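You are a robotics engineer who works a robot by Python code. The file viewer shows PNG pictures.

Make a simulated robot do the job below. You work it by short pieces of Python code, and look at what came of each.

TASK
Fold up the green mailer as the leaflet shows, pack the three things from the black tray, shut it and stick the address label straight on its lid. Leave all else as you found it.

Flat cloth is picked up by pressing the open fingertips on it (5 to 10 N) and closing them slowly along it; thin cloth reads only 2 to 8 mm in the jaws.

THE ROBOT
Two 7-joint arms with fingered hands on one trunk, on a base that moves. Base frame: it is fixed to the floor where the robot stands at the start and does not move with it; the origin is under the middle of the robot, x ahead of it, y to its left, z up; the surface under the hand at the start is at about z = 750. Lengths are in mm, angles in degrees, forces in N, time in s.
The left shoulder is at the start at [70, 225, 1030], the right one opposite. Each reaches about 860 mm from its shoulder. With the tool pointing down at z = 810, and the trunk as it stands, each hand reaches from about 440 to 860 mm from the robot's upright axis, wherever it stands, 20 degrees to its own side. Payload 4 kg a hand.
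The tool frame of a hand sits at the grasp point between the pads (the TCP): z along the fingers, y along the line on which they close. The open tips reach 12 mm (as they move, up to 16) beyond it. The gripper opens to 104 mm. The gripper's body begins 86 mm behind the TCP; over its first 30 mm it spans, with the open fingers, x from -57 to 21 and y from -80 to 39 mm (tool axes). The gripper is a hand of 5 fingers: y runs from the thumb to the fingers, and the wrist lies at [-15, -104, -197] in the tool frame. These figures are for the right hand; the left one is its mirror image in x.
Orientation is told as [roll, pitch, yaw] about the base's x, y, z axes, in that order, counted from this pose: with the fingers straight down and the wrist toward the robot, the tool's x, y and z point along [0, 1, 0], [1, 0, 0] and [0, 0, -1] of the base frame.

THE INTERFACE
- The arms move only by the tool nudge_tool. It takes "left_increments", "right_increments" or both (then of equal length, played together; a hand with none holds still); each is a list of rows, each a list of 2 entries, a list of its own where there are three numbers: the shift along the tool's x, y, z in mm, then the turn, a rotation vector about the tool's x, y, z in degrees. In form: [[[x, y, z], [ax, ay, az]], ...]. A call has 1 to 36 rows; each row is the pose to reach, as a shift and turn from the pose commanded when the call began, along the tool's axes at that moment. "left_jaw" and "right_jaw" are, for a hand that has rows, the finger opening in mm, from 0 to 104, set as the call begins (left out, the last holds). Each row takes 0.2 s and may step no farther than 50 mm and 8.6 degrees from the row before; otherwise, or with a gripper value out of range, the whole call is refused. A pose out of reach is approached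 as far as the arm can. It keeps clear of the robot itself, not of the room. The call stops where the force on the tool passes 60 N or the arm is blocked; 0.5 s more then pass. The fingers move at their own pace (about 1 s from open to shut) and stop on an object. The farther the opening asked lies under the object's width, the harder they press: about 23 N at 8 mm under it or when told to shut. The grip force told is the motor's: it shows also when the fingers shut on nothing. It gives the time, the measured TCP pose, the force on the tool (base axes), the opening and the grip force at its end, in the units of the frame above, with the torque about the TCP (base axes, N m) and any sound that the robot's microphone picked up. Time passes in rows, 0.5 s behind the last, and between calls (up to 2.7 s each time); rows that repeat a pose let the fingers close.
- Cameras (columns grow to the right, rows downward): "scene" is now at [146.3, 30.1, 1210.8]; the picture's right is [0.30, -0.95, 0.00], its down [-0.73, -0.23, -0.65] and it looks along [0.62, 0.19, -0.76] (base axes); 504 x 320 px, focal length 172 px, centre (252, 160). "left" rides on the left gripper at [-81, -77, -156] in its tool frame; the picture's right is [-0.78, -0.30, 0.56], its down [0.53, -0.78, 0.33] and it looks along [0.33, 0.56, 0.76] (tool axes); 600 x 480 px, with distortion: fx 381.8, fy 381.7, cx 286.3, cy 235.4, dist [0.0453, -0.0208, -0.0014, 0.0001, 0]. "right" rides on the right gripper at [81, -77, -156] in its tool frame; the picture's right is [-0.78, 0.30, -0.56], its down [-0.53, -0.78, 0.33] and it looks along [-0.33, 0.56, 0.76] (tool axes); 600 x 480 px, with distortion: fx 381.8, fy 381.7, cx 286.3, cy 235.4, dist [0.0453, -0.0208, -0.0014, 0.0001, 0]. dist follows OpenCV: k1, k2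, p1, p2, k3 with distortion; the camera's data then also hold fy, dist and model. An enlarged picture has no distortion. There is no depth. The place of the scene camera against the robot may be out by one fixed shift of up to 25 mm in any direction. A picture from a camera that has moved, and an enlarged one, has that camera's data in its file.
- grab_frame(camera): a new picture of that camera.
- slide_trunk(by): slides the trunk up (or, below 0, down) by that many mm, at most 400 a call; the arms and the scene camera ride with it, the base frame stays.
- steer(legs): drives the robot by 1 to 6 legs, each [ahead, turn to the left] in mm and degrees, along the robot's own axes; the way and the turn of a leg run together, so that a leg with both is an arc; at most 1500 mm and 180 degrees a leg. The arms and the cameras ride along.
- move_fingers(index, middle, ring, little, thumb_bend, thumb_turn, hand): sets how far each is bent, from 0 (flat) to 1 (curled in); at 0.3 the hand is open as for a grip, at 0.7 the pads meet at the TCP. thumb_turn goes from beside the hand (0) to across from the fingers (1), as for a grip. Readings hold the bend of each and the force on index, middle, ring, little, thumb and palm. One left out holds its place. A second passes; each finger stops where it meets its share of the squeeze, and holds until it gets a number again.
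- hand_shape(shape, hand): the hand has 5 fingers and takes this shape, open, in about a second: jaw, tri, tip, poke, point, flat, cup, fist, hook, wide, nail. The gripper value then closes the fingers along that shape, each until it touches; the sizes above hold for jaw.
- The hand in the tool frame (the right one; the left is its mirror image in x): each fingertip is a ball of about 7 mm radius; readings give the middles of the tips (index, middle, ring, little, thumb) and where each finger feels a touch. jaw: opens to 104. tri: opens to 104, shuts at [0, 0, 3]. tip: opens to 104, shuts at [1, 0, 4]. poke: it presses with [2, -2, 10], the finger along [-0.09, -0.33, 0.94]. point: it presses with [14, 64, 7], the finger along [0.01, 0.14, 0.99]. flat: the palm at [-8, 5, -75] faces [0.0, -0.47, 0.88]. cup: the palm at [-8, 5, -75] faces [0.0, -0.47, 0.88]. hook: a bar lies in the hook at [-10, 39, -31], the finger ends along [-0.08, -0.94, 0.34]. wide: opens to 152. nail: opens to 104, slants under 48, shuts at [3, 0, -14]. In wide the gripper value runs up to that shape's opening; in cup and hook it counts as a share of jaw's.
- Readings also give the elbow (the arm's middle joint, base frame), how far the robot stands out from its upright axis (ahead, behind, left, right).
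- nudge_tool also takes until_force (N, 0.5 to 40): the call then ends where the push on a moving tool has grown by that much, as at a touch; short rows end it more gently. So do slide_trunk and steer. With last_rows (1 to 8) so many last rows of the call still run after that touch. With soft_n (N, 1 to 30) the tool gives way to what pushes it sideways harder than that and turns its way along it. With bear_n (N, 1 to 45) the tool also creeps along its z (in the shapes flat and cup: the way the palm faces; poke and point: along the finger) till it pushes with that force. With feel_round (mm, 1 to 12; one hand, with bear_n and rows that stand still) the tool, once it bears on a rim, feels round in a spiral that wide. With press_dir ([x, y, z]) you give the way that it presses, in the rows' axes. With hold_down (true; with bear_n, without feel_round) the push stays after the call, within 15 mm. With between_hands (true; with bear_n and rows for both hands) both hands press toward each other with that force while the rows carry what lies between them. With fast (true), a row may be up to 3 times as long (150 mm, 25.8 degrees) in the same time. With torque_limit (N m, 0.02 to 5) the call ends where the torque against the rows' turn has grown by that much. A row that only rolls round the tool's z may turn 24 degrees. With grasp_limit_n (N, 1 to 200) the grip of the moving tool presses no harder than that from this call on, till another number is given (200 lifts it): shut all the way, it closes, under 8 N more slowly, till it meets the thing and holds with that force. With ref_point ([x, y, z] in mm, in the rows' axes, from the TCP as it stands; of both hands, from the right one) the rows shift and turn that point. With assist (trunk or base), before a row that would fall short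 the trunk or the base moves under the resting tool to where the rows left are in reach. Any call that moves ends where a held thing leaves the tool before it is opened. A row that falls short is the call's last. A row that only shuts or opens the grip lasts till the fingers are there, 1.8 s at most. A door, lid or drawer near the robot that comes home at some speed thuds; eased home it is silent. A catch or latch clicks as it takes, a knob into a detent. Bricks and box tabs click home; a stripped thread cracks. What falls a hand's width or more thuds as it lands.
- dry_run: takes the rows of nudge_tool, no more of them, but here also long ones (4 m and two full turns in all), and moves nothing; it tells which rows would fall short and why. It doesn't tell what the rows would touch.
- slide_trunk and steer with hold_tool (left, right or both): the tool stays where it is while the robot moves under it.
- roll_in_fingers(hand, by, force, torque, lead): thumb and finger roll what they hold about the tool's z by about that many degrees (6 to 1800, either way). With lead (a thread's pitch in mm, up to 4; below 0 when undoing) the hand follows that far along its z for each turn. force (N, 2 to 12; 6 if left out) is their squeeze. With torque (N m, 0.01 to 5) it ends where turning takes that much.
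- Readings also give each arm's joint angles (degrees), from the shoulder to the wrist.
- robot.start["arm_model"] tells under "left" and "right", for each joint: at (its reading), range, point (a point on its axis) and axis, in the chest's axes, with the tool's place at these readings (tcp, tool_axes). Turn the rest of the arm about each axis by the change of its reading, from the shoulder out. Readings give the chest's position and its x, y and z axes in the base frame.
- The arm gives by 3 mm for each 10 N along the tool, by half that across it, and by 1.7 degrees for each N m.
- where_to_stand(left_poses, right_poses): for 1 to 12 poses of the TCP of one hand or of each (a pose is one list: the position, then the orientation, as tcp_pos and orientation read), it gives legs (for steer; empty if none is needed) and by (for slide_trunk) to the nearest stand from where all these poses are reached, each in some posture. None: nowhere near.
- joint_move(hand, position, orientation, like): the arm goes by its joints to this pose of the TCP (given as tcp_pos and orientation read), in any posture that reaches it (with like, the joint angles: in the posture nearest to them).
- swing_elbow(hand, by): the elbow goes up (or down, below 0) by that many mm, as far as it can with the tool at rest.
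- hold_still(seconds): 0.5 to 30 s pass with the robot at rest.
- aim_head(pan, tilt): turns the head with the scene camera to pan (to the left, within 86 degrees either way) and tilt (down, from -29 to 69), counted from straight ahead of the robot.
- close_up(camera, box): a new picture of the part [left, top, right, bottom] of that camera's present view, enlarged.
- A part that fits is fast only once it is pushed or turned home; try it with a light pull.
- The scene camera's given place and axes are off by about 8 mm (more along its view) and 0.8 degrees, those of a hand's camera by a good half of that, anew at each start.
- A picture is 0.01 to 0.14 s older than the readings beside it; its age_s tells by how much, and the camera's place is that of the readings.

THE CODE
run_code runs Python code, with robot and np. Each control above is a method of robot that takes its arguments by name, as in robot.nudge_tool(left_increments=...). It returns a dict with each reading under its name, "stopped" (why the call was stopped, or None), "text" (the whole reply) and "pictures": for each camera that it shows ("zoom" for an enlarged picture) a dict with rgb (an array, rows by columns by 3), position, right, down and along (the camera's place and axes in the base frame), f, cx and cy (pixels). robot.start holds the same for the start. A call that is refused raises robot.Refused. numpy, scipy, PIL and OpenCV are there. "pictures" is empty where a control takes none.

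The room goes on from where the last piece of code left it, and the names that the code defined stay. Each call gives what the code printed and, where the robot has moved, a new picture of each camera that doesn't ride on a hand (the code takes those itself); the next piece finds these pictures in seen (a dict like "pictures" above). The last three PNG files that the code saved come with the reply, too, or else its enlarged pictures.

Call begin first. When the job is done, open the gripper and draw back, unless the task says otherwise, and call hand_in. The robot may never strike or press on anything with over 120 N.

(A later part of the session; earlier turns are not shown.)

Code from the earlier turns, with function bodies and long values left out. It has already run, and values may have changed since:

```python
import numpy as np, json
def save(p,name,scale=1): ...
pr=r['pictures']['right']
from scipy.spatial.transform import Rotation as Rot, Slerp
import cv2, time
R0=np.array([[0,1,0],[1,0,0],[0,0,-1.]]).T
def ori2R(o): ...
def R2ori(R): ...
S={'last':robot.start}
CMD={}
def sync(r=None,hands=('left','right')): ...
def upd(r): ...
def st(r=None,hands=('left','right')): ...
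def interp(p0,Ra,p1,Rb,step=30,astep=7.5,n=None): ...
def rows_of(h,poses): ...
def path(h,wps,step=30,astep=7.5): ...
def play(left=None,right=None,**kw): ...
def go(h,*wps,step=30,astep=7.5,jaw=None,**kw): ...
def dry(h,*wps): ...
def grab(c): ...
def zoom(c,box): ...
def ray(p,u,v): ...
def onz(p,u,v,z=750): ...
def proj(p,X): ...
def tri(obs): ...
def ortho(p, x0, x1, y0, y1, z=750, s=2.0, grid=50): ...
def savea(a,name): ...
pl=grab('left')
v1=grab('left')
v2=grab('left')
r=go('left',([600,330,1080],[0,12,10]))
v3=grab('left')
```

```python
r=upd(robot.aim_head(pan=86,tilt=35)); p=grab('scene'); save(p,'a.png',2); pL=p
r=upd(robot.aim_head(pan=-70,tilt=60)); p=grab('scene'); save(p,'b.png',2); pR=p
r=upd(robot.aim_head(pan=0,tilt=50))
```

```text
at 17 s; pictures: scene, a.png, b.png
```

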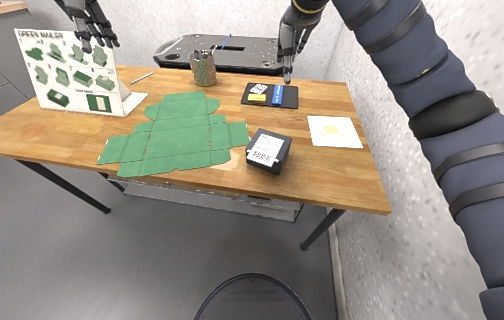

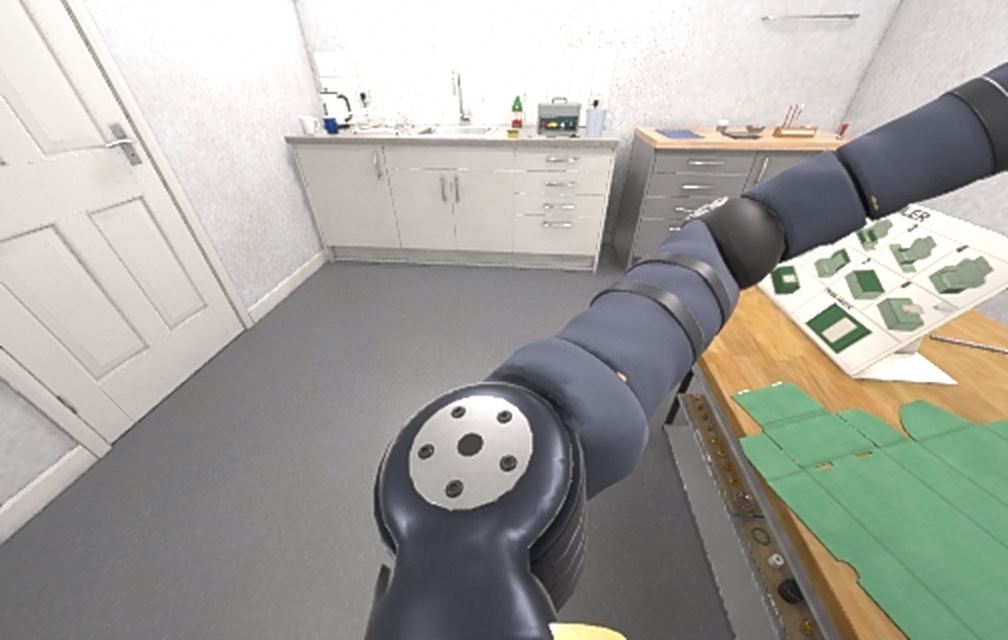

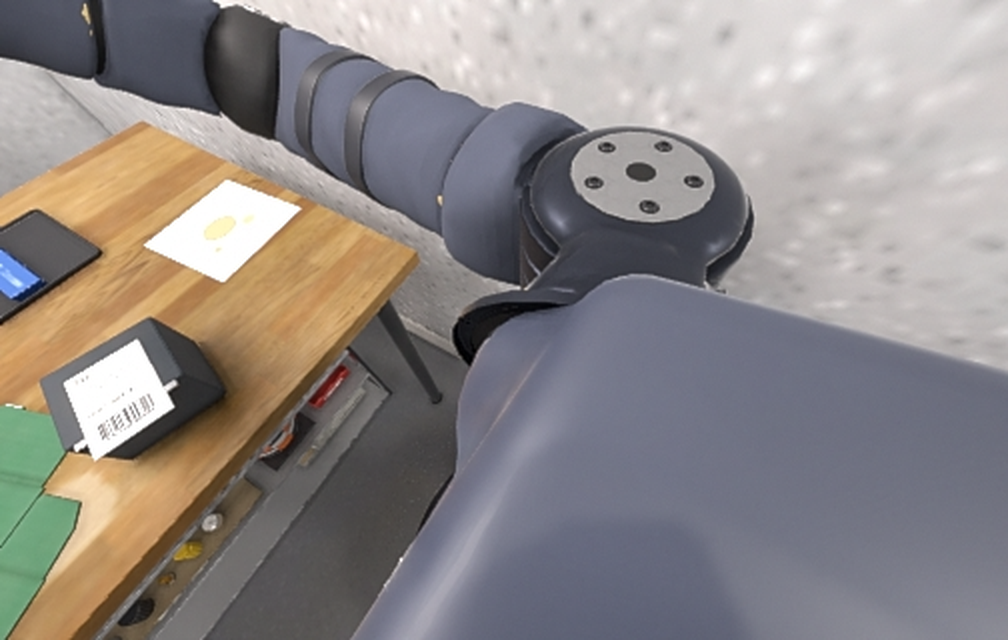

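```python
print('back wall',onz(pL,330/2,258/2,0),onz(pL,110/2,450/2,0))
ps2=seen['scene']
print('right wall',onz(ps2,331,250,0),onz(ps2,338,315,0), 'leg',onz(ps2,303,249,0),onz(ps2,108,212,0))
r=go('left',([500,300,1040],[0,0,0]))
r=go('right',([540,-30,1040],[0,10,10])); w1=grab('right'); save(w1,'a.png',1.6)
r=go('right',([480,-60,1020],[0,15,-5])); w2=grab('right'); save(w2,'b.png',1.6)
st(); print(S['last']['stands out'],S['last']['right_elbow'])
```

```text
back wall [-1215.7  2908.5     0. ] [-1491.9  1082.5     0. ]
right wall [ 419.3 -507.9    0. ] [ 108.2 -453.3    0. ] leg [ 425.  -328.9    0. ] [ 672.9 1063.2    0. ]
left pos [ 499.8  300.4 1039.4] ori [-0.1 -0.1  0.1] F [ 1.   0.7 -0.3] w 104.2 gf 0.1 ff [0.0, 0.0, 0.0, 0.0, 0.1, 0.0]
right pos [ 481.1  -58.  1020.5] ori [ 0.2 14.9 -5.3] F [0.  0.  0.4] w 103.7 gf 0.1 ff [0.0, 0.0, 0.0, 0.0, 0.0, 0.0]
[578.0, 270.0, 588.0, 422.0] [362.4, -350.8, 1127.0]
at 20 s; pictures: scene, a.png, b.png
```

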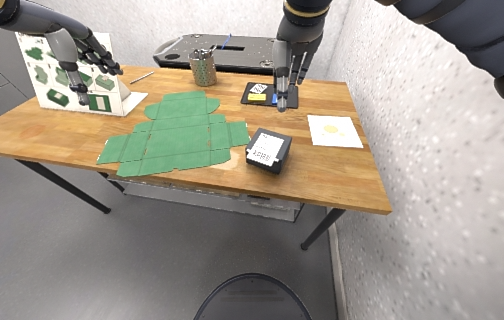

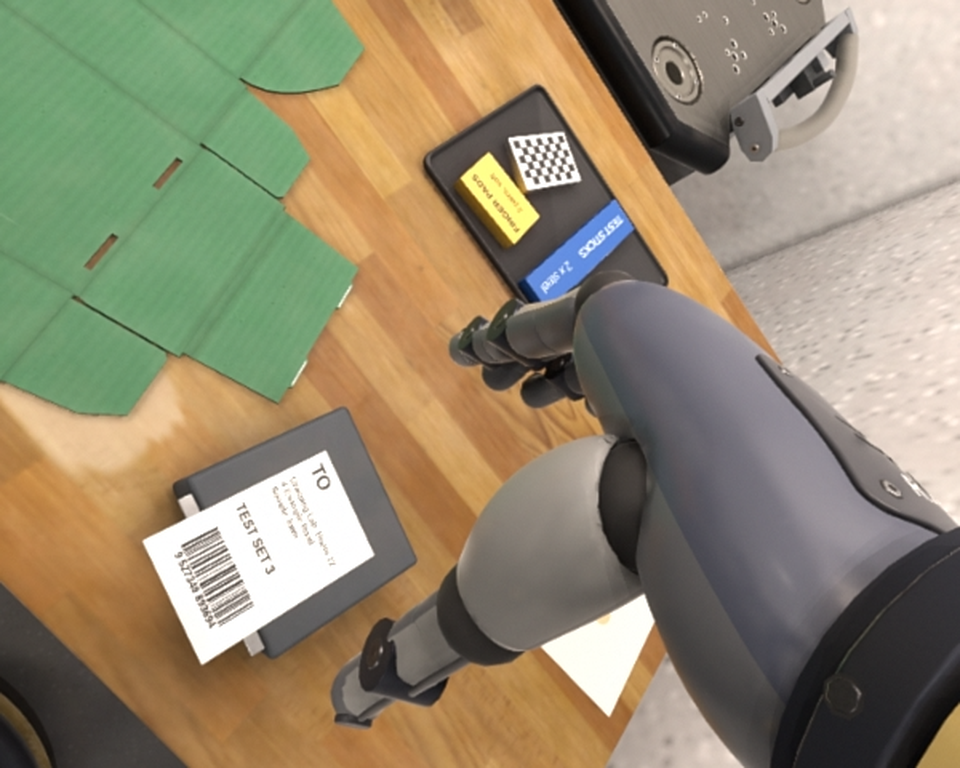

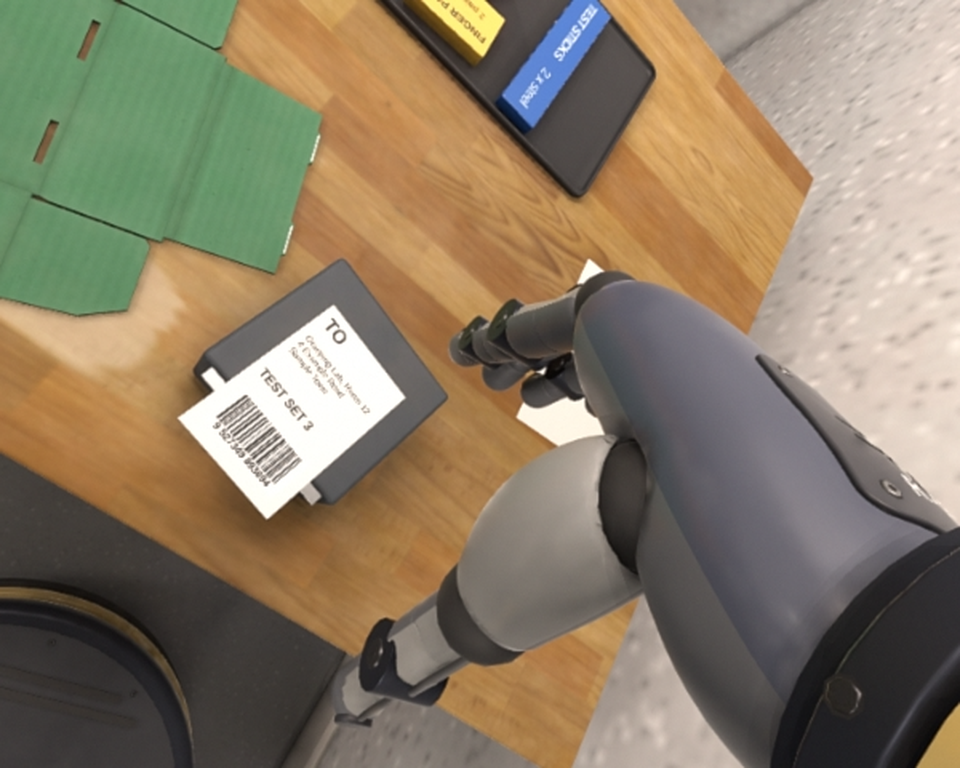

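```python
for n,a,b in [('lab FL',(143,541),(179,417)),('lab FR',(202,663),(268,518)),('lab BL',(326,450),(333,305)),('lab BR',(374,556),(405,396)),('disp BL',(345,407),(343,259)),('disp BR',(416,563),(447,397)),('disp FL',(173,487),(194,371)),('disp FR',(271,656),(328,503)),('tipR',(358,268),(321,114)),('tipF',(278,402),(274,272))]:
    print(n,tri([(w1,a[0]/1.6,a[1]/1.6),(w2,b[0]/1.6,b[1]/1.6)]))
r=go('right',([500,-150,1040],[0,0,0]))
r=upd(robot.steer(legs=[[0,72.7],[185,0],[0,-62.7]])); sync(); st(); print(r['robot x, y, heading'],r['stands out'])
```

```text
lab FL (array([483.5,  16.8, 827.4]), [0.4, 0.4])
lab FR (array([451.9, -53. , 811.5]), [0.2, 0.2])
lab BL (array([586.1, -31.4, 817.3]), [0.6, 0.6])
lab BR (array([549.7, -93.2, 835.7]), [0.3, 0.3])
disp BL (array([617.3, -24. , 815.9]), [0.2, 0.2])
disp BR (array([ 564.1, -122.4,  829.6]), [0.3, 0.3])
disp FL (array([519.1,  21. , 762.1]), [0.4, 0.4])
disp FR (array([473.4, -83.6, 810. ]), [0.9, 0.9])
tipR (array([729.7,  29.9, 767. ]), [0.4, 0.4])
tipF (array([607.5,   6.6, 756.2]), [0.5, 0.5])
STOP: stopped in row 4 (right hand): the arm was blocked (forearm on something outside); the commanded pose is now the measured one
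left pos [ 499.5  562.2 1039.9] ori [ 0.1 -0.2 10.2] F [ 0.8 -0.3 -0.7] w 104.2 gf 0.0 ff [0.1, 0.0, 0.0, 0.1, 0.1, 0.0]
right pos [ 577.3  122.  1037.9] ori [ 0.2  0.2 10.2] F [-0.3  0.8 -0.1] w 103.7 gf 0.0 ff [0.0, 0.0, 0.1, 0.0, 0.0, 0.0]
[55.0, 178.2, 10.2] [578.0, 270.0, 588.0, 509.0]
at 29 s; pictures: scene
```

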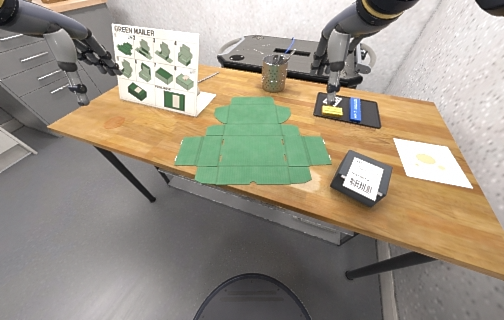

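```python
BOX={'c':np.array([636.,279.,750.]),'yaw':10.0}
def Rw(): return Rot.from_euler('z',BOX['yaw'],degrees=True).as_matrix()
def W(u,v=None,z=None):
    a=np.array([u,v,z],float) if v is not None else np.array(u,float)
    return BOX['c']+a@Rw().T
def Wi(p): return (np.array(p,float)-BOX['c'])@Rw()
def WO(r,p,y): return Rw()@ori2R([r,p,y])
def tips(h,r=None):
    r=r or S['last']; R=ori2R(r[h+'_orientation']); return Wi(np.array(r[h+'_tcp_pos'])+np.array(r[h+'_fingertips'])@R.T)
def sw(r=None,hands=('left','right')):
    r=r or S['last']
    for h in hands:
        R=Rw().T@ori2R(r[h+'_orientation'])
        print(h,'W',Wi(r[h+'_tcp_pos']),'ori',R2ori(R),'F',np.array(r[h+'_force'])@Rw(),'w',r[h+'_gripper_width'],'ff',r[h+'_finger forces'],'J',np.round(r[h+'_joint angles']).astype(int).tolist())
    if r.get('stopped'): print('STOPPED:',r['stopped'])
    for l in r['text'].split('\n'):
        if any(w in l for w in ('sound','hear','click','thud','touch')): print('  >',l)
def orthoW(p,u0,u1,v0,v1,z=2,s=2.0,grid=50):
    H=int((u1-u0)*s);Wd=int((v1-v0)*s)
    us=u1-(np.arange(H)+.5)/s; vs=v1-(np.arange(Wd)+.5)/s
    UU,VV=np.meshgrid(us,vs,indexing='ij')
    uv=proj(p,W(np.stack([UU.ravel(),VV.ravel(),np.full(H*Wd,z)],1))).astype(np.float32)
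    im=cv2.remap(p['rgb'],uv[:,0].reshape(H,Wd),uv[:,1].reshape(H,Wd),cv2.INTER_CUBIC)
    if grid:
        for x in range(int(np.ceil(u0/grid))*grid,int(u1)+1,grid):
            r=int((u1-x)*s); cv2.putText(im,str(x),(2,r+4),0,0.4,(255,0,0),1)
            for y in range(int(np.ceil(v0/grid))*grid,int(v1)+1,grid):
                c=int((v1-y)*s); cv2.drawMarker(im,(c,r),(255,0,0),cv2.MARKER_CROSS,6,1)
        for y in range(int(np.ceil(v0/grid))*grid,int(v1)+1,grid):
            c=int((v1-y)*s); cv2.putText(im,str(y),(c-12,12),0,0.4,(255,0,0),1)
    return im
r=play(left=path('left',[(W(-90,170,220),WO(0,0,-10))]),right=path('right',[(W(-60,-120,200),WO(0,0,10))]))
sw(); print(r['left_elbow'],r['right_elbow'])
r=upd(robot.hand_shape(shape='nail',hand='right'))
for w in (104,60,48,36,24,12,0):
    r=play(right=[CMD['right']]*2,right_jaw=w)
    print(w,r['right_gripper_width'],r['right_bend'],r['right_fingertips'])
    if w in (48,12): 
        z=zoom('right',[150,130,450,480]); save(z,'n%d.png'%w,1.4)
```

```text
left W [-89.8 167.5 219.8] ori [-0.1 -0.1 -9.6] F [-0.3 -0.2  0.9] w 104.2 ff [0.1, 0.0, 0.1, 0.0, 0.1, 0.1] J [87, 49, -61, 121, 70, -94, 56]
right W [ -57.9 -119.8  199.4] ori [ 0.1  0.1 10. ] F [ 0.4 -1.   0.9] w 103.7 ff [0.1, 0.0, 0.0, 0.1, 0.0, 0.1] J [98, 43, -80, 115, 70, -84, 62]
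[269.6, 687.7, 1036.5] [453.3, -197.5, 1079.9]
104 98.9 [0.31, 0.93, 0.95, 0.95, 0.3, 0.97] [[-0.2, 57.5, 2.1], [-9.0, -4.0, -47.2], [-24.7, -7.7, -55.0], [-35.9, -9.6, -60.2], [-0.5, -60.5, 2.0]]
60 59.7 [0.51, 0.93, 0.95, 0.96, 0.38, 1.0] [[0.1, 37.3, -5.2], [-9.0, -4.0, -47.2], [-24.7, -7.3, -56.0], [-35.4, -7.7, -60.8], [0.1, -37.5, -6.3]]
48 47.5 [0.6, 0.93, 0.95, 0.96, 0.39, 1.0] [[1.0, 31.0, -14.0], [-9.0, -4.0, -47.2], [-24.7, -7.3, -56.0], [-35.4, -7.7, -60.8], [0.0, -30.4, -14.0]]
36 36.4 [0.68, 0.93, 0.95, 0.96, 0.46, 1.0] [[2.3, 25.3, -13.5], [-9.0, -4.0, -47.2], [-25.4, -7.5, -55.7], [-35.4, -7.7, -60.8], [1.8, -26.5, -14.6]]
24 22.2 [0.73, 0.94, 0.96, 0.97, 0.5, 1.0] [[3.5, 16.0, -13.7], [-9.6, -3.5, -47.7], [-24.8, -6.7, -55.7], [-37.2, -8.0, -61.9], [1.7, -19.1, -15.7]]
12 11.5 [0.73, 0.93, 0.95, 0.96, 0.5, 1.0] [[2.6, 13.2, -13.1], [-9.1, -4.1, -46.5], [-24.8, -6.9, -55.3], [-35.7, -8.4, -62.2], [3.1, -14.9, -15.7]]
0 0.0 [0.77, 0.94, 0.96, 0.97, 0.5, 1.0] [[6.8, 2.6, -13.8], [-9.1, -4.0, -49.5], [-25.1, -6.2, -57.4], [-35.4, -7.9, -62.5], [3.5, -7.1, -15.3]]
at 40 s; pictures: scene, n48.png, n12.png
```

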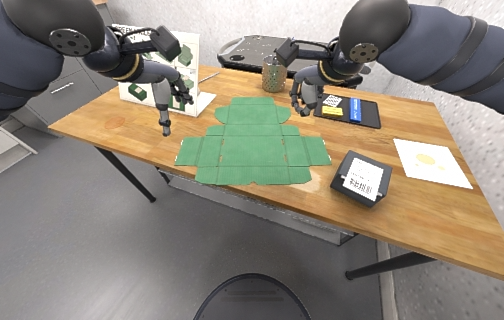

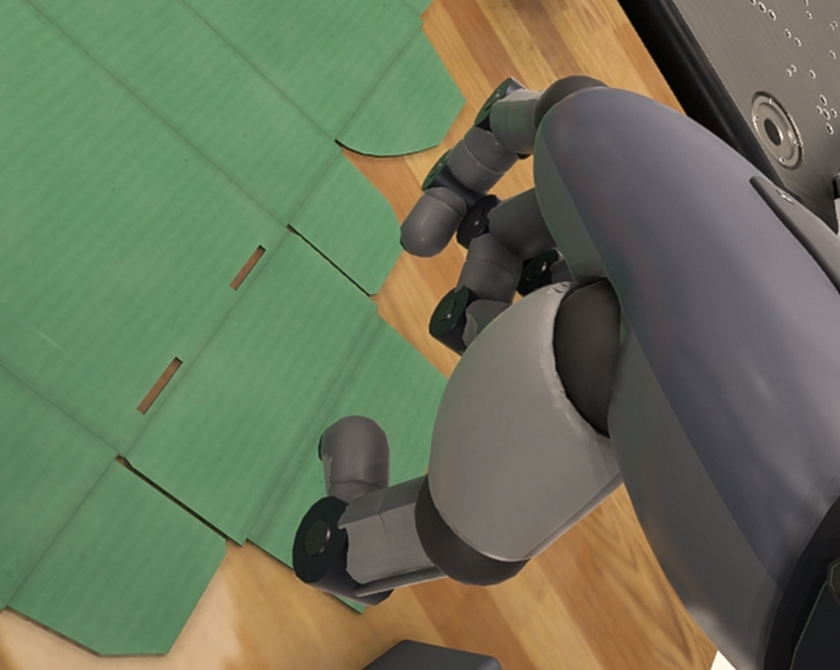

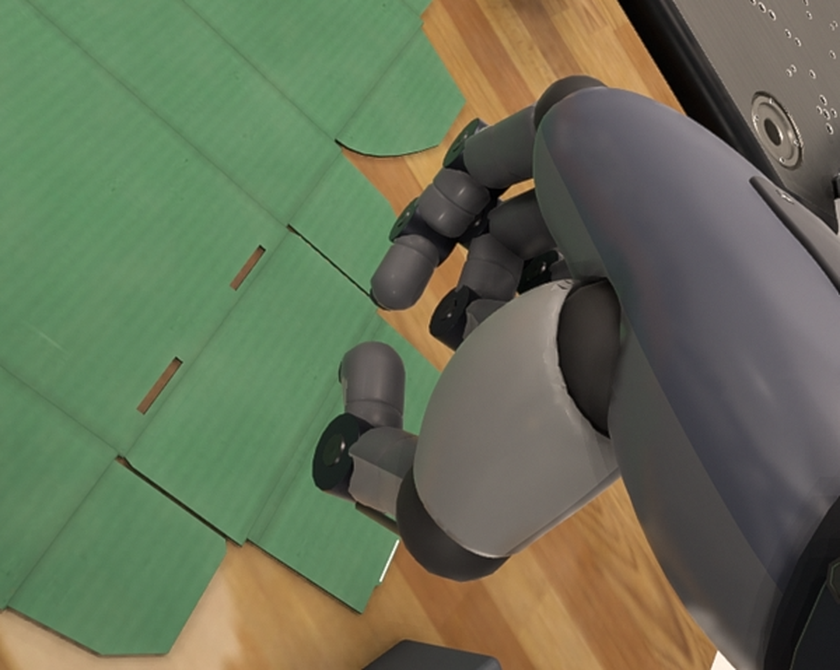

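```python
r=go('left',(W(-90,260,220),WO(0,0,-10)))
def RR(*a):
    # sequence of (axis,deg) about W axes, applied in order to the base pose
    M=np.eye(3)
    for ax,d in a: M=Rot.from_euler(ax,d,degrees=True).as_matrix()@M
    return Rw()@M@R0
dry('right',(W(-130,-60,220),RR(('z',80),('y',30))))
```

```text
every row is in reach
right fingertips at the last pose, as now bent (base frame): [[522.0, 202.0, 984.0], [555.0, 200.0, 1017.0], [573.0, 198.0, 1015.0], [586.0, 197.0, 1014.0], [525.0, 194.0, 985.0]]
at 41 s; pictures: scene
```

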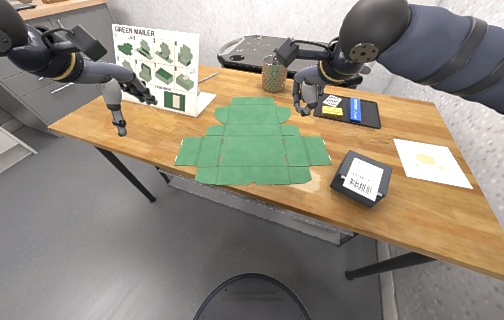

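```python
r=go('right',(W(-130,-30,220),RR(('z',85),('y',35))),jaw=48); sw(); print(r['right_elbow'])
def zoomat(c,X,half):
    p=grab(c); uv=proj(p,X)[0]; H,Wd=p['rgb'].shape[:2]
    hw=half; hh=half*H/Wd
    x0=np.clip(uv[0]-hw,0,Wd-2*hw); y0=np.clip(uv[1]-hh,0,H-2*hh)
    return zoom(c,[x0,y0,x0+2*hw,y0+2*hh])
z=zoomat('scene',CMD['right'][0]-CMD['right'][1][:,2]*25,42); save(z,'a.png',2)
r=play(right=[CMD['right']]*2,right_jaw=104)
z=zoomat('scene',CMD['right'][0]-CMD['right'][1][:,2]*25,50); save(z,'b.png',2)
```

```text
left W [-90.7 260.8 219.7] ori [-0.2 -0.1 -9.6] F [0.3 0.6 0.1] w 104.2 ff [0.0, 0.1, 0.0, 0.0, 0.0, 0.0] J [83, 64, -56, 120, 75, -88, 42]
right W [-129.6  -29.2  220. ] ori [35.   2.7 86.1] F [ 0.7 -0.2 -0.3] w 48.4 ff [0.0, 0.1, 0.0, 0.1, 0.0, 0.0] J [85, 26, -66, 79, 126, -93, -13]
[496.0, -99.5, 1021.8]
at 49 s; pictures: scene, a.png, b.png
```

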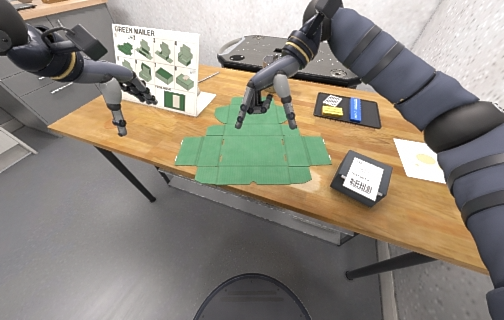

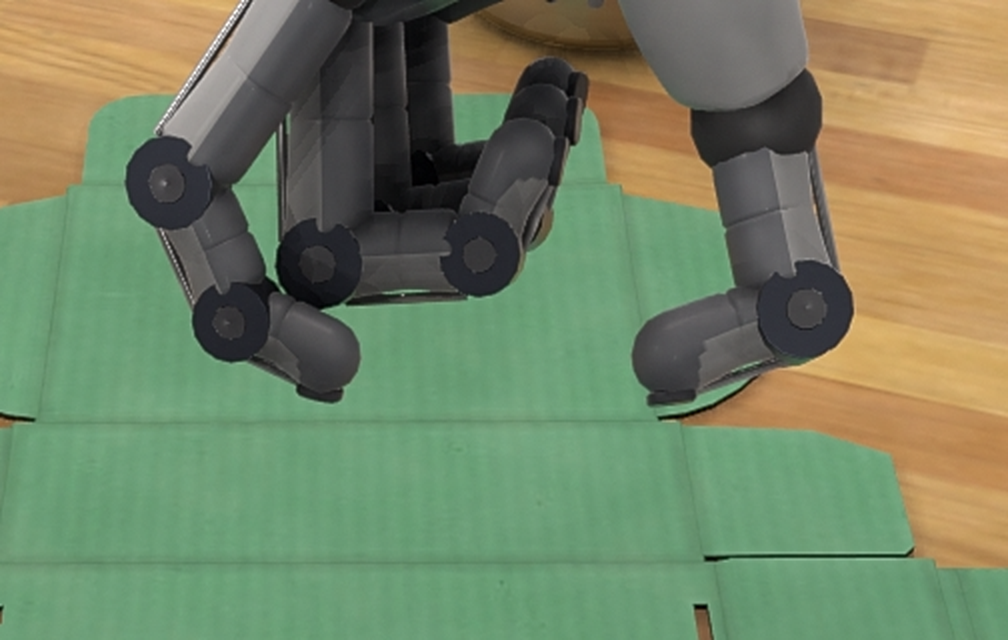

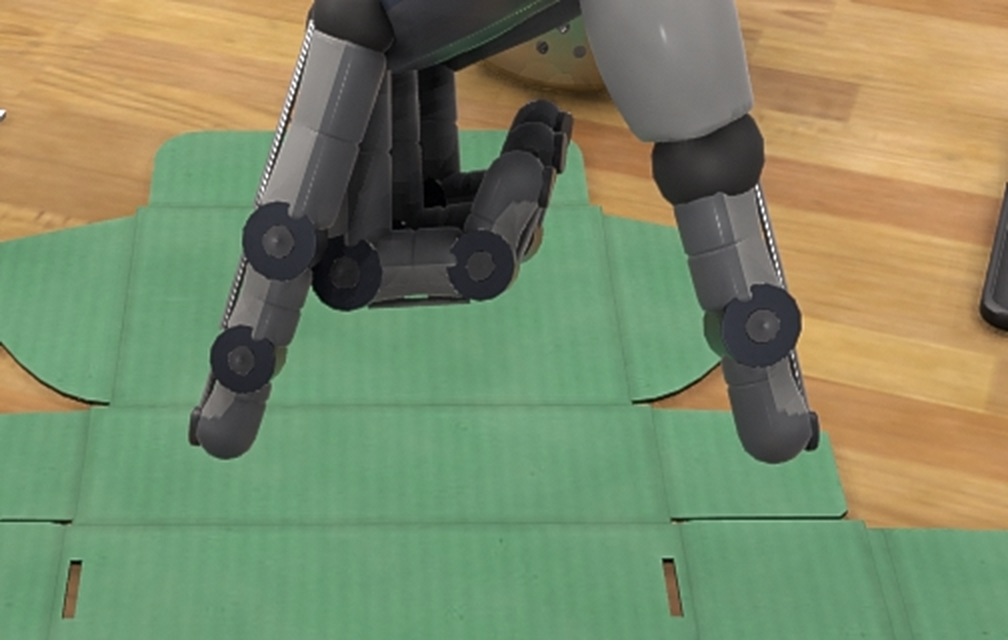

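```python
r=go('right',(W(-110,-140,160),WO(0,0,15)),jaw=48)
r=upd(robot.move_fingers(index=0.95,hand='right')); print(r['right_fingertips'],r['right_bend'])
r=upd(robot.hand_shape(shape='poke',hand='left')); print(r['left_fingertips'],r['left_bend'])
def TP(h,i,tipW,R):
    t=np.array(S['last'][h+'_fingertips'][i]) if np.isscalar(i) else np.array(i,float)
    return (W(tipW)-R@t,R)
RL=WO(0,-20,-65)
r=go('left',TP('left',0,[25,60,60],RL)); sw(); print(tips('left')); print(r['left_elbow'])
```

```text
[[5.9, 3.7, -25.5], [-7.5, -4.0, -48.6], [-25.1, -7.4, -54.4], [-36.3, -7.5, -62.7], [0.6, -31.7, -14.3]] [0.8, 0.93, 0.95, 0.96, 0.38, 1.0]
[[-2.7, 5.9, 5.0], [9.3, -2.9, -44.7], [25.1, -6.9, -51.8], [38.9, -8.7, -56.1], [-10.9, -0.5, -38.8]] [0.66, 0.91, 0.93, 0.92, 1.0, 0.95]
left W [22.8 66.  63. ] ori [ -0.2 -20.3 -64.7] F [-0.4  0.5  0.3] w 0.0 ff [0.0, 0.0, 0.0, 0.0, 0.0, 0.0] J [61, 38, -60, 88, 93, -48, -31]
right W [-108.3 -139.6  161.3] ori [-0.2 -0.1 15.1] F [-0.4 -0.   0.1] w 25.3 ff [0.0, 0.0, 0.1, 0.0, 0.0, 0.1] J [93, 52, -79, 128, 67, -81, 61]
[[ 22.1  64.2  60. ]
 [ 23.4  88.3 105.6]
 [ 33.9 100.2 112.2]
 [ 44.8 107.6 118.2]
 [  9.1  78.6 100.1]]
[293.7, 643.4, 917.6]
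at 57 s; pictures: scene
```

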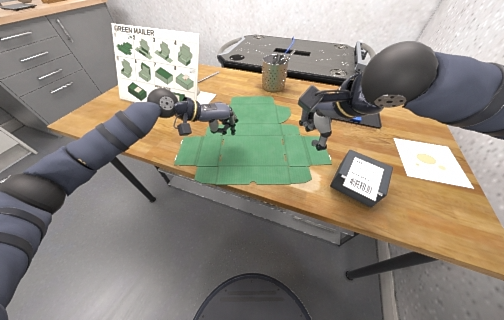

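```python
def rel(h,d,**kw):
    p,R=CMD[h]; return go(h,(p+Rw()@np.array(d,float),R),**kw)
r=rel('left',[0,0,-35])
r=rel('left',[0,0,-24],step=2,until_force=2); sw(hands=('left',)); print(tips('left')[0]); print(r['text'][:300])
```

```text
STOP: stopped in row 10 (left hand): the force on the tool changed by as much as was asked; the commanded pose now lies on the row's line, as far along as the tool got
left W [24.1 67.  12.7] ori [ -0.2 -20.3 -64.5] F [-1.   0.4  0.7] w 0.0 ff [1.2, 0.0, 0.1, 0.0, 0.1, 0.0] J [56, 36, -60, 84, 93, -45, -37]
STOPPED: stopped in row 10 (left hand): the force on the tool changed by as much as was asked; the commanded pose now lies on the row's line, as far along as the tool got
  > left_touch: [[-4.3, 2.4, 10.7], -, -, -, -]
[22.7 65.1  9.7]
time_s: 60.1
left_tcp_pos: [648.1, 349.2, 762.7]
left_orientation: [-0.2, -20.3, -54.5]
left_force: [-1.1, 0.2, 0.7]
left_ft_torque: [-0.02, -0.01, -0.03]
left_gripper_width: 0.0
left_grasp_force: 0.1
left_shape: poke
left_bend: [0.71, 0.93, 0.95, 0.96, 1.0, 1.0]
left_finger forces: [1.2, 0.0, 0.1,
at 60 s; pictures: scene
```

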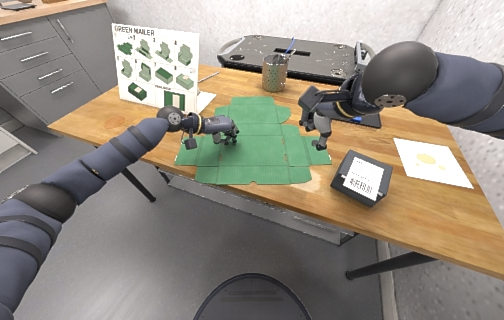

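```python
r=play(left=[CMD['left']]*6,bear_n=7,hold_down=True); sync(hands=('left',)); sw(hands=('left',)); print(tips('left')[0])
RRt=WO(0,0,10)
r=go('right',TP('right',4,[-162,-60,60],RRt)); sw(); print(tips('right'))
p=grab('right'); save(p,'a.png',1.6); savea(orthoW(p,-220,150,-300,150,z=2.5),'b.png')
```

```text
left W [25.1 65.7 12.3] ori [  0.  -20.8 -64.5] F [ 1.9 -0.7  7.4] w 0.0 ff [7.4, 0.0, 0.1, 0.0, 0.1, 0.1] J [56, 36, -60, 84, 93, -44, -37]
  > left_touch: [[-4.4, 3.9, 11.0], -, -, -, -]
[24.6 62.1  9.9]
left W [25.4 64.9 10.8] ori [ -0.1 -20.7 -64.6] F [ 1.6 -1.8  6.4] w 0.0 ff [5.8, 0.1, 0.0, 0.0, 0.0, 0.0] J [56, 36, -60, 85, 93, -44, -37]
right W [-131.   -53.6   47.4] ori [-0.1  0.  10.1] F [ 0.1 -0.2  1.1] w 25.4 ff [0.0, 0.0, 0.1, 0.1, 0.0, 0.0] J [82, 35, -90, 128, 45, -86, 84]
  > left_touch: [[-2.5, 0.2, 8.6], -, -, -, -]
[[-143.7  -51.4   96.6]
 [-133.6  -61.6   96. ]
 [-133.9  -79.5  101.8]
 [-132.   -90.5  110.2]
 [-162.3  -58.5   61.7]]
at 63 s; pictures: scene, a.png, b.png
```

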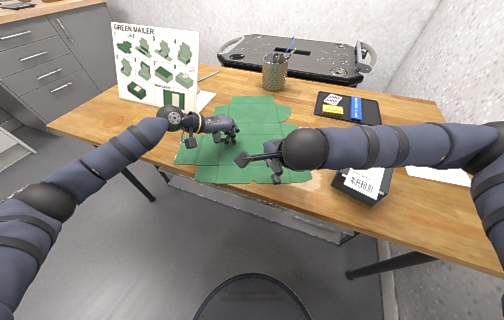

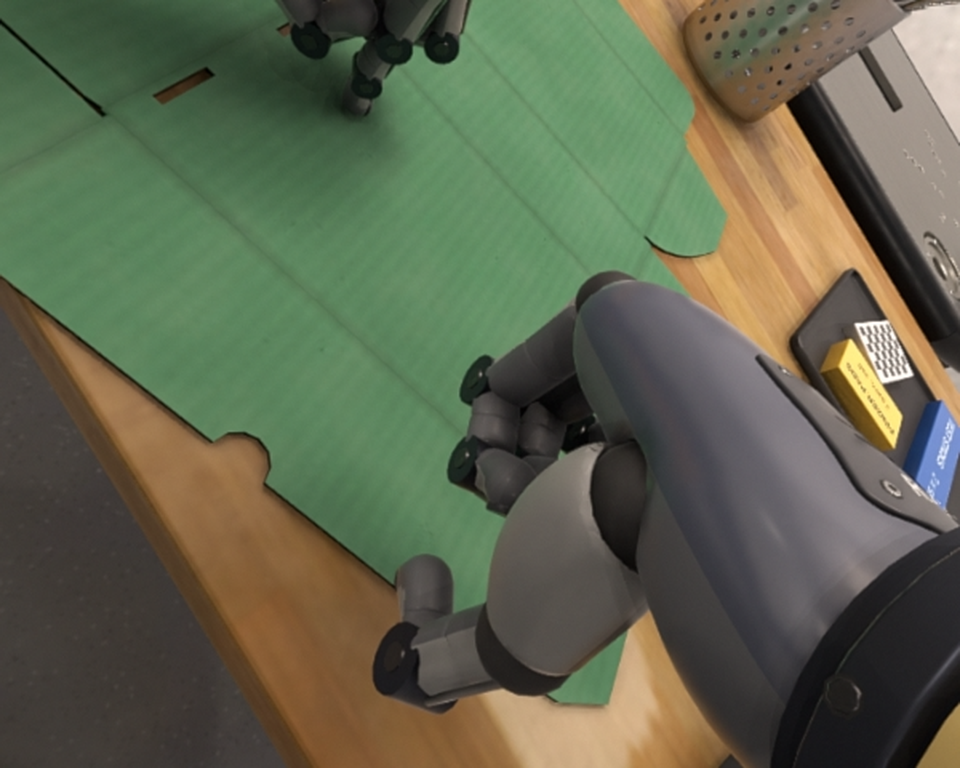

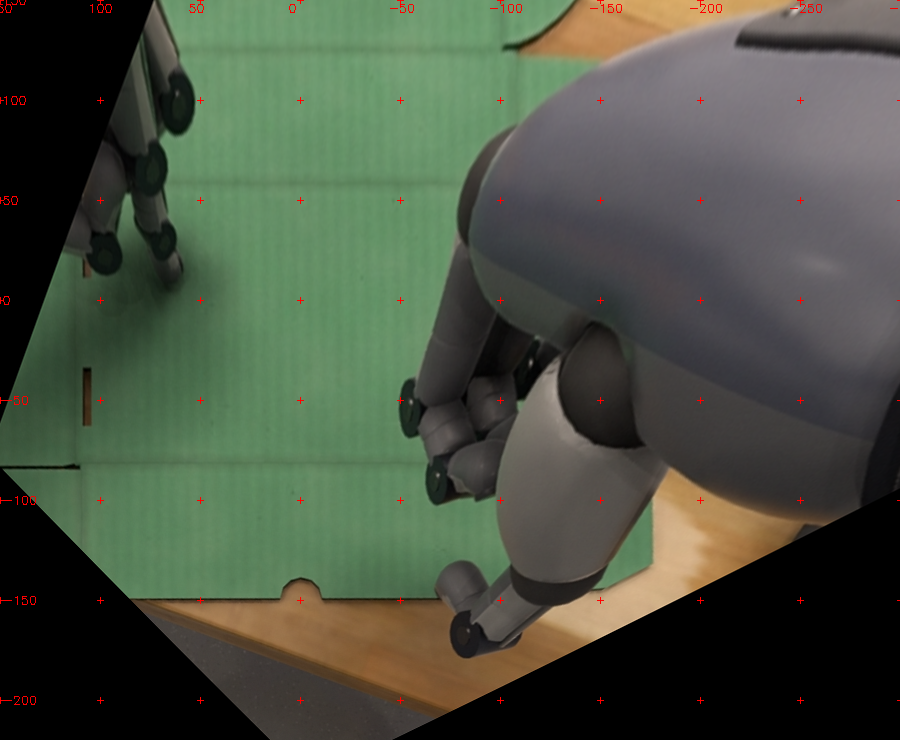

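```python
VIEWS=[('left',v1),('left',v2),('left',v3),('left',pl),('right',pr),('right',w1),('right',w2),('right',p)]
VIEWS.append(('left',grab('left')))
for tp,o in [([-140,-120,140],(0,0,30)),([-100,-150,220],(0,10,0)),([-40,-190,170],(0,10,45)),([-150,-170,150],(0,-10,-10))]:
    r=go('right',TP('right',4,tp,WO(*o))); r=upd(robot.hold_still(seconds=0.5)); VIEWS.append(('right',grab('right')))
sw()
for box in ([170,90,280,160],[240,90,350,160],[170,130,280,200],[240,130,350,200],[330,90,480,190]):
    VIEWS.append(('scene',zoom('scene',box)))
ims=[cv2.resize(v['rgb'],(400,320)) for c,v in VIEWS[8:14]]
savea(np.vstack([np.hstack(ims[:3]),np.hstack(ims[3:])]),'a.png')
```

```text
left W [23.9 64.7 11.3] ori [ -0.2 -20.5 -64.6] F [-0.2 -1.2  8. ] w 0.0 ff [7.5, 0.1, 0.1, 0.0, 0.0, 0.0] J [57, 36, -60, 85, 93, -45, -35]
right W [-116.8 -174.6  142.6] ori [ -0.  -10.2  -9.7] F [-0.4  0.5  0.4] w 25.4 ff [0.0, 0.1, 0.0, 0.0, 0.1, 0.0] J [94, 52, -84, 137, 51, -97, 90]
  > left_touch: [[-6.5, -4.1, 8.9], -, -, -, -]
at 74 s; pictures: scene, a.png
```

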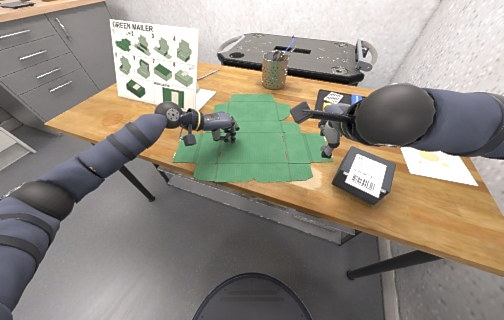

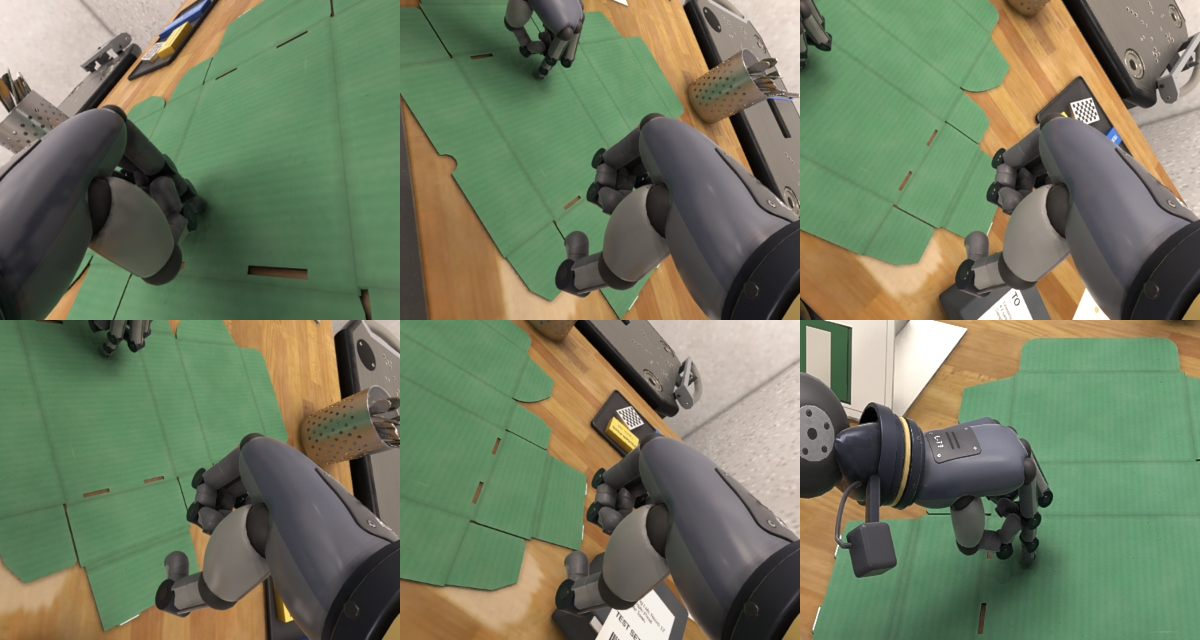

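```python
from scipy.optimize import least_squares
CAL={c:np.zeros(6) for c in ('left','right','scene')}
def fix(c,p,d=None):
    d=CAL[c] if d is None else d
    M=np.stack([p['right'],p['down'],p['along']],1)
    q=dict(p); q['position']=np.array(p['position'])+M@d[:3]
    M2=M@Rot.from_rotvec(np.radians(d[3:])).as_matrix()
    q['right'],q['down'],q['along']=M2.T
    return q
U0,U1,V0,V1,SS=-190,420,-330,330,1.5
def prep(c,p):
    q=fix(c,p)
    hsv=cv2.cvtColor(p['rgb'],cv2.COLOR_RGB2HSV)
    ok=((hsv[...,1]>55)&(hsv[...,0]<90)).astype(np.uint8)
    ok=cv2.morphologyEx(ok,cv2.MORPH_CLOSE,np.ones((7,7),np.uint8))
    ok[:3]=0;ok[-3:]=0;ok[:,:3]=0;ok[:,-3:]=0
    im=orthoW(q,U0,U1,V0,V1,z=2,s=SS,grid=0)
    q2=dict(q); q2['rgb']=ok*255
    m=orthoW(q2,U0,U1,V0,V1,z=2,s=SS,grid=0)>128
    H,Wd=m.shape
    UU,VV=np.meshgrid(U1-(np.arange(H)+.5)/SS,V1-(np.arange(Wd)+.5)/SS,indexing='ij')
    X=W(np.stack([UU,VV,0*UU],-1))-q['position']
    m&=(X@q['along']>50)&(-X[...,2]/np.linalg.norm(X,axis=-1)>0.4)
    f=im.astype(np.float32); g=(f[...,0]-f[...,1])/(f[...,0]+f[...,1]+5)*200; l=np.log(f.mean(-1)+5)*60
    g=np.stack([g,l-cv2.GaussianBlur(l,(0,0),12)],-1)
    return q,cv2.GaussianBlur(g,(0,0),1.0),m
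LM=[(39,111),(-39,111),(39,-111),(-39,-111),(76,116),(-76,116),(76,-116),(-76,-116),(-138,0),(147,108),(147,-108),(290,106),(290,-106),(76,182),(-76,182),(76,-182),(-76,-182),(72,262),(-72,262),(72,-262),(-72,-262),(-130,175),(-130,-175),(135,175),(135,-175),(262,170),(262,-170),(350,95),(350,-95)]
def collect(srch):
    PP=[prep(c,p) for c,p in VIEWS]; obs=[]
    h=int(19*SS); s=int(srch*SS)
    for (u,v) in LM:
        r0=int((U1-u)*SS);c0=int((V1-v)*SS)
        vis=[i for i,(q,g,m) in enumerate(PP) if m[r0-h:r0+h,c0-h:c0+h].mean()>0.93]
        for a in vis:
            for b in vis:
                if b<=a: continue
                T=PP[a][1][r0-h:r0+h+1,c0-h:c0+h+1]; I=PP[b][1][r0-h-s:r0+h+s+1,c0-h-s:c0+h+s+1]
                if I.shape[0]!=I.shape[1] or I.shape[0]==0: continue
                M=cv2.matchTemplate(I,T,cv2.TM_CCOEFF_NORMED); y,x=np.unravel_index(M.argmax(),M.shape)
                if M.max()<0.8 or min(y,x)==0 or max(y,x)==2*s: continue
                dy=(M[y-1,x]-M[y+1,x])/(2*(M[y-1,x]+M[y+1,x]-2*M[y,x])); dx=(M[y,x-1]-M[y,x+1])/(2*(M[y,x-1]+M[y,x+1]-2*M[y,x]))
                ua,va=U1-(r0+.5)/SS,V1-(c0+.5)/SS
                A=proj(PP[a][0],W(ua,va,2))[0]; B=proj(PP[b][0],W(ua-(y+dy-s)/SS,va-(x+dx-s)/SS,2))[0]
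                def loc(p,uv):
                    o,d=ray(p,*uv); return np.stack([p['right'],p['down'],p['along']],1).T@d
                obs.append((a,b,loc(VIEWS[a][1],A),loc(VIEWS[b][1],B)))
    return obs
def solve(obs):
    ia=np.array([o[0] for o in obs]);ib=np.array([o[1] for o in obs]);da=np.array([o[2] for o in obs]);db=np.array([o[3] for o in obs])
    def res(x,full=True):
        D={'left':x[:6],'right':x[6:12],'scene':x[12:18]}
        Q=[fix(c,p,D[c]) for c,p in VIEWS]
        O=np.array([q['position'] for q in Q]);M=np.array([np.stack([q['right'],q['down'],q['along']],1) for q in Q])
        def pt(i,d):
            w=np.einsum('nij,nj->ni',M[i],d); return O[i]+w*((752-O[i][:,2])/w[:,2])[:,None]
        e=(pt(ia,da)-pt(ib,db))[:,:2]
        if not full: return e
        return np.concatenate([e.ravel(),x/np.array([4,4,6,.6,.6,.6]*2+[15,15,15,1,1,1])])
    s=least_squares(res,np.concatenate([CAL[c] for c in ('left','right','scene')]),loss='soft_l1',f_scale=1.0)
    e=np.linalg.norm(res(s.x,False),axis=1); print(len(obs),'median',np.median(e),'p90',np.percentile(e,90))
    print('per view',[(i,int(((ia==i)|(ib==i)).sum()),round(float(np.median(e[(ia==i)|(ib==i)])),1)) for i in range(len(VIEWS)) if ((ia==i)|(ib==i)).any()])
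    for k,c in enumerate(('left','right','scene')): CAL[c]=s.x[6*k:6*k+6]; print(c,np.round(CAL[c],2).tolist())
for srch in (22,10,6): solve(collect(srch))
```

```text
247 median 1.2156136682942802 p90 2.9063002128578956
per view [(0, 37, 2.5), (1, 37, 2.4), (2, 78, 1.6), (3, 14, 1.9), (4, 20, 0.8), (5, 50, 0.7), (6, 20, 0.8), (7, 15, 1.2), (9, 22, 1.6), (10, 47, 1.4), (11, 33, 0.7), (12, 53, 0.8), (13, 12, 1.7), (14, 14, 0.6), (15, 15, 1.1), (16, 27, 0.7)]
left [8.6, 5.94, -4.92, 0.7, -0.68, -0.51]
right [5.64, 1.84, -6.19, 0.55, 0.4, 0.1]
scene [6.76, 1.93, 17.95, -0.19, -0.2, 0.41]
299 median 1.2594425725760567 p90 2.911784139924101
per view [(0, 41, 2.6), (1, 40, 2.6), (2, 87, 1.3), (3, 13, 2.0), (4, 21, 0.9), (5, 57, 0.8), (6, 22, 1.0), (7, 14, 1.5), (9, 46, 1.4), (10, 58, 1.7), (11, 36, 0.9), (12, 61, 1.1), (13, 25, 1.5), (14, 35, 0.7), (15, 13, 1.0), (16, 29, 0.7)]
left [8.0, 7.31, -5.06, 0.76, -0.6, -0.68]
right [4.64, 2.81, -7.04, 0.69, 0.6, 0.02]
scene [7.16, 1.18, 15.88, -0.3, -0.21, 0.32]
301 median 1.2515435282544676 p90 2.924652576886566
per view [(0, 40, 2.7), (1, 40, 2.6), (2, 87, 1.3), (3, 13, 2.0), (4, 21, 0.8), (5, 57, 0.8), (6, 22, 0.9), (7, 16, 1.5), (9, 47, 1.3), (10, 59, 1.7), (11, 37, 0.8), (12, 61, 1.1), (13, 26, 1.4), (14, 34, 0.7), (15, 13, 1.1), (16, 29, 0.6)]
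left [8.21, 6.91, -5.19, 0.74, -0.63, -0.66]
right [4.7, 2.76, -7.15, 0.68, 0.61, 0.02]
scene [7.0, 1.15, 15.8, -0.3, -0.2, 0.32]
at 74 s; pictures: none, as the robot has not moved
```

```python
OLD=VIEWS
VIEWS=[v for v in OLD[7:]]
r=go('right',TP('right',4,[-100,-260,220],WO(0,0,0)))
sync(hands=('left',))
r=rel('left',[0,0,25],step=8)
for tp,o in [([-120,110,110],(0,0,-20)),([-100,150,220],(0,10,0)),([-40,170,170],(0,10,-45)),([-130,220,130],(0,0,10)),([-60,60,260],(0,15,-20)),([-130,100,70],(0,-10,-40))]:
    r=go('left',TP('left',0,tp,WO(*o))); r=upd(robot.hold_still(seconds=0.7)); VIEWS.append(('left',grab('left')))
r=go('left',TP('left',0,[-90,260,200],WO(0,0,-20)))
for tp,o in [([-120,-110,110],(0,0,20)),([-60,-60,260],(0,15,20)),([-130,-60,70],(0,-10,40))]:
    r=go('right',TP('right',4,tp,WO(*o))); r=upd(robot.hold_still(seconds=0.7)); VIEWS.append(('right',grab('right')))
r=go('right',TP('right',4,[-100,-200,200],WO(0,0,10)))
for srch in (14,6): solve(collect(srch))
```

```text
437 median 1.148994910429498 p90 2.4332615878493367
per view [(0, 26, 1.2), (2, 63, 1.2), (3, 56, 1.8), (4, 41, 1.2), (5, 58, 1.1), (6, 29, 0.9), (7, 34, 0.7), (8, 25, 0.7), (9, 31, 0.7), (11, 57, 1.7), (12, 50, 1.5), (13, 50, 0.8), (14, 43, 1.0), (15, 97, 0.9), (16, 32, 2.2), (17, 49, 1.1), (18, 80, 0.9), (19, 53, 0.8)]
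left [0.93, 1.67, -1.42, 0.0, 0.42, -0.28]
right [3.52, 0.14, -6.39, 0.29, 0.62, -0.14]
scene [1.71, -1.67, 16.25, -0.66, 0.25, 0.18]
435 median 1.171534192137287 p90 2.454189124566055
per view [(0, 26, 1.2), (1, 1, 3.1), (2, 60, 1.3), (3, 56, 1.8), (4, 41, 1.1), (5, 59, 1.1), (6, 30, 0.9), (7, 36, 0.8), (8, 26, 0.6), (9, 30, 0.6), (11, 55, 1.9), (12, 49, 1.5), (13, 49, 0.8), (14, 40, 0.9), (15, 98, 0.9), (16, 38, 1.8), (17, 46, 1.0), (18, 80, 0.9), (19, 50, 0.8)]
left [1.13, 1.86, -1.25, -0.01, 0.39, -0.34]
right [3.67, 0.09, -6.26, 0.32, 0.58, -0.18]
scene [1.97, -1.75, 16.28, -0.67, 0.21, 0.13]
at 105 s; pictures: scene
```

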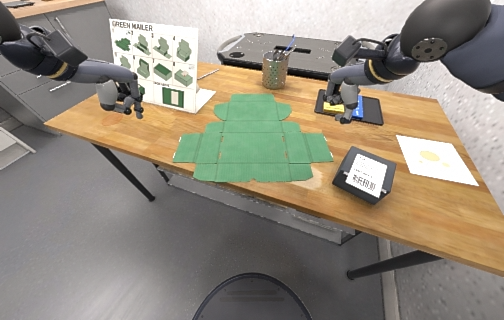

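```python
_grab,_zoom=grab,zoom
def grab(c): return fix(c,robot.grab_frame(camera=c)['pictures'][c])
def zoom(c,box):
    p0=robot.grab_frame(camera=c)['pictures'][c]
    z=robot.close_up(camera=c,box=list(map(int,box)))['pictures']['zoom']
    # express the correction in the parent camera's axes
    d=CAL[c]; M=np.stack([p0['right'],p0['down'],p0['along']],1)
    Rc=M@Rot.from_rotvec(np.radians(d[3:])).as_matrix()@np.linalg.inv(M)
    q=dict(z); q['position']=np.array(z['position'])+M@d[:3]
    for k in ('right','down','along'): q[k]=Rc@np.array(z[k])
    return q
PP=[prep(c,p) for c,p in VIEWS]
st_=np.stack([np.where(m[...,None],orthoW(q,U0,U1,V0,V1,z=2,s=SS,grid=0).astype(float),np.nan) for q,g,m in PP])
import warnings; warnings.simplefilter('ignore')
mos=np.nan_to_num(np.nanmedian(st_,0)).astype(np.uint8).copy()
for x in range(-150,420,50):
    rr=int((U1-x)*SS); cv2.putText(mos,str(x),(2,rr+4),0,0.4,(255,0,0),1)
    for y in range(-300,301,50): cv2.drawMarker(mos,(int((V1-y)*SS),rr),(255,0,0),cv2.MARKER_CROSS,6,1)
savea(mos,'a.png')
z=zoom('scene',[165,85,345,195]); savea(orthoW(z,U0,U1,V0,V1,s=1.5),'b.png')
```

```text
at 105 s; pictures: a.png, b.png
```

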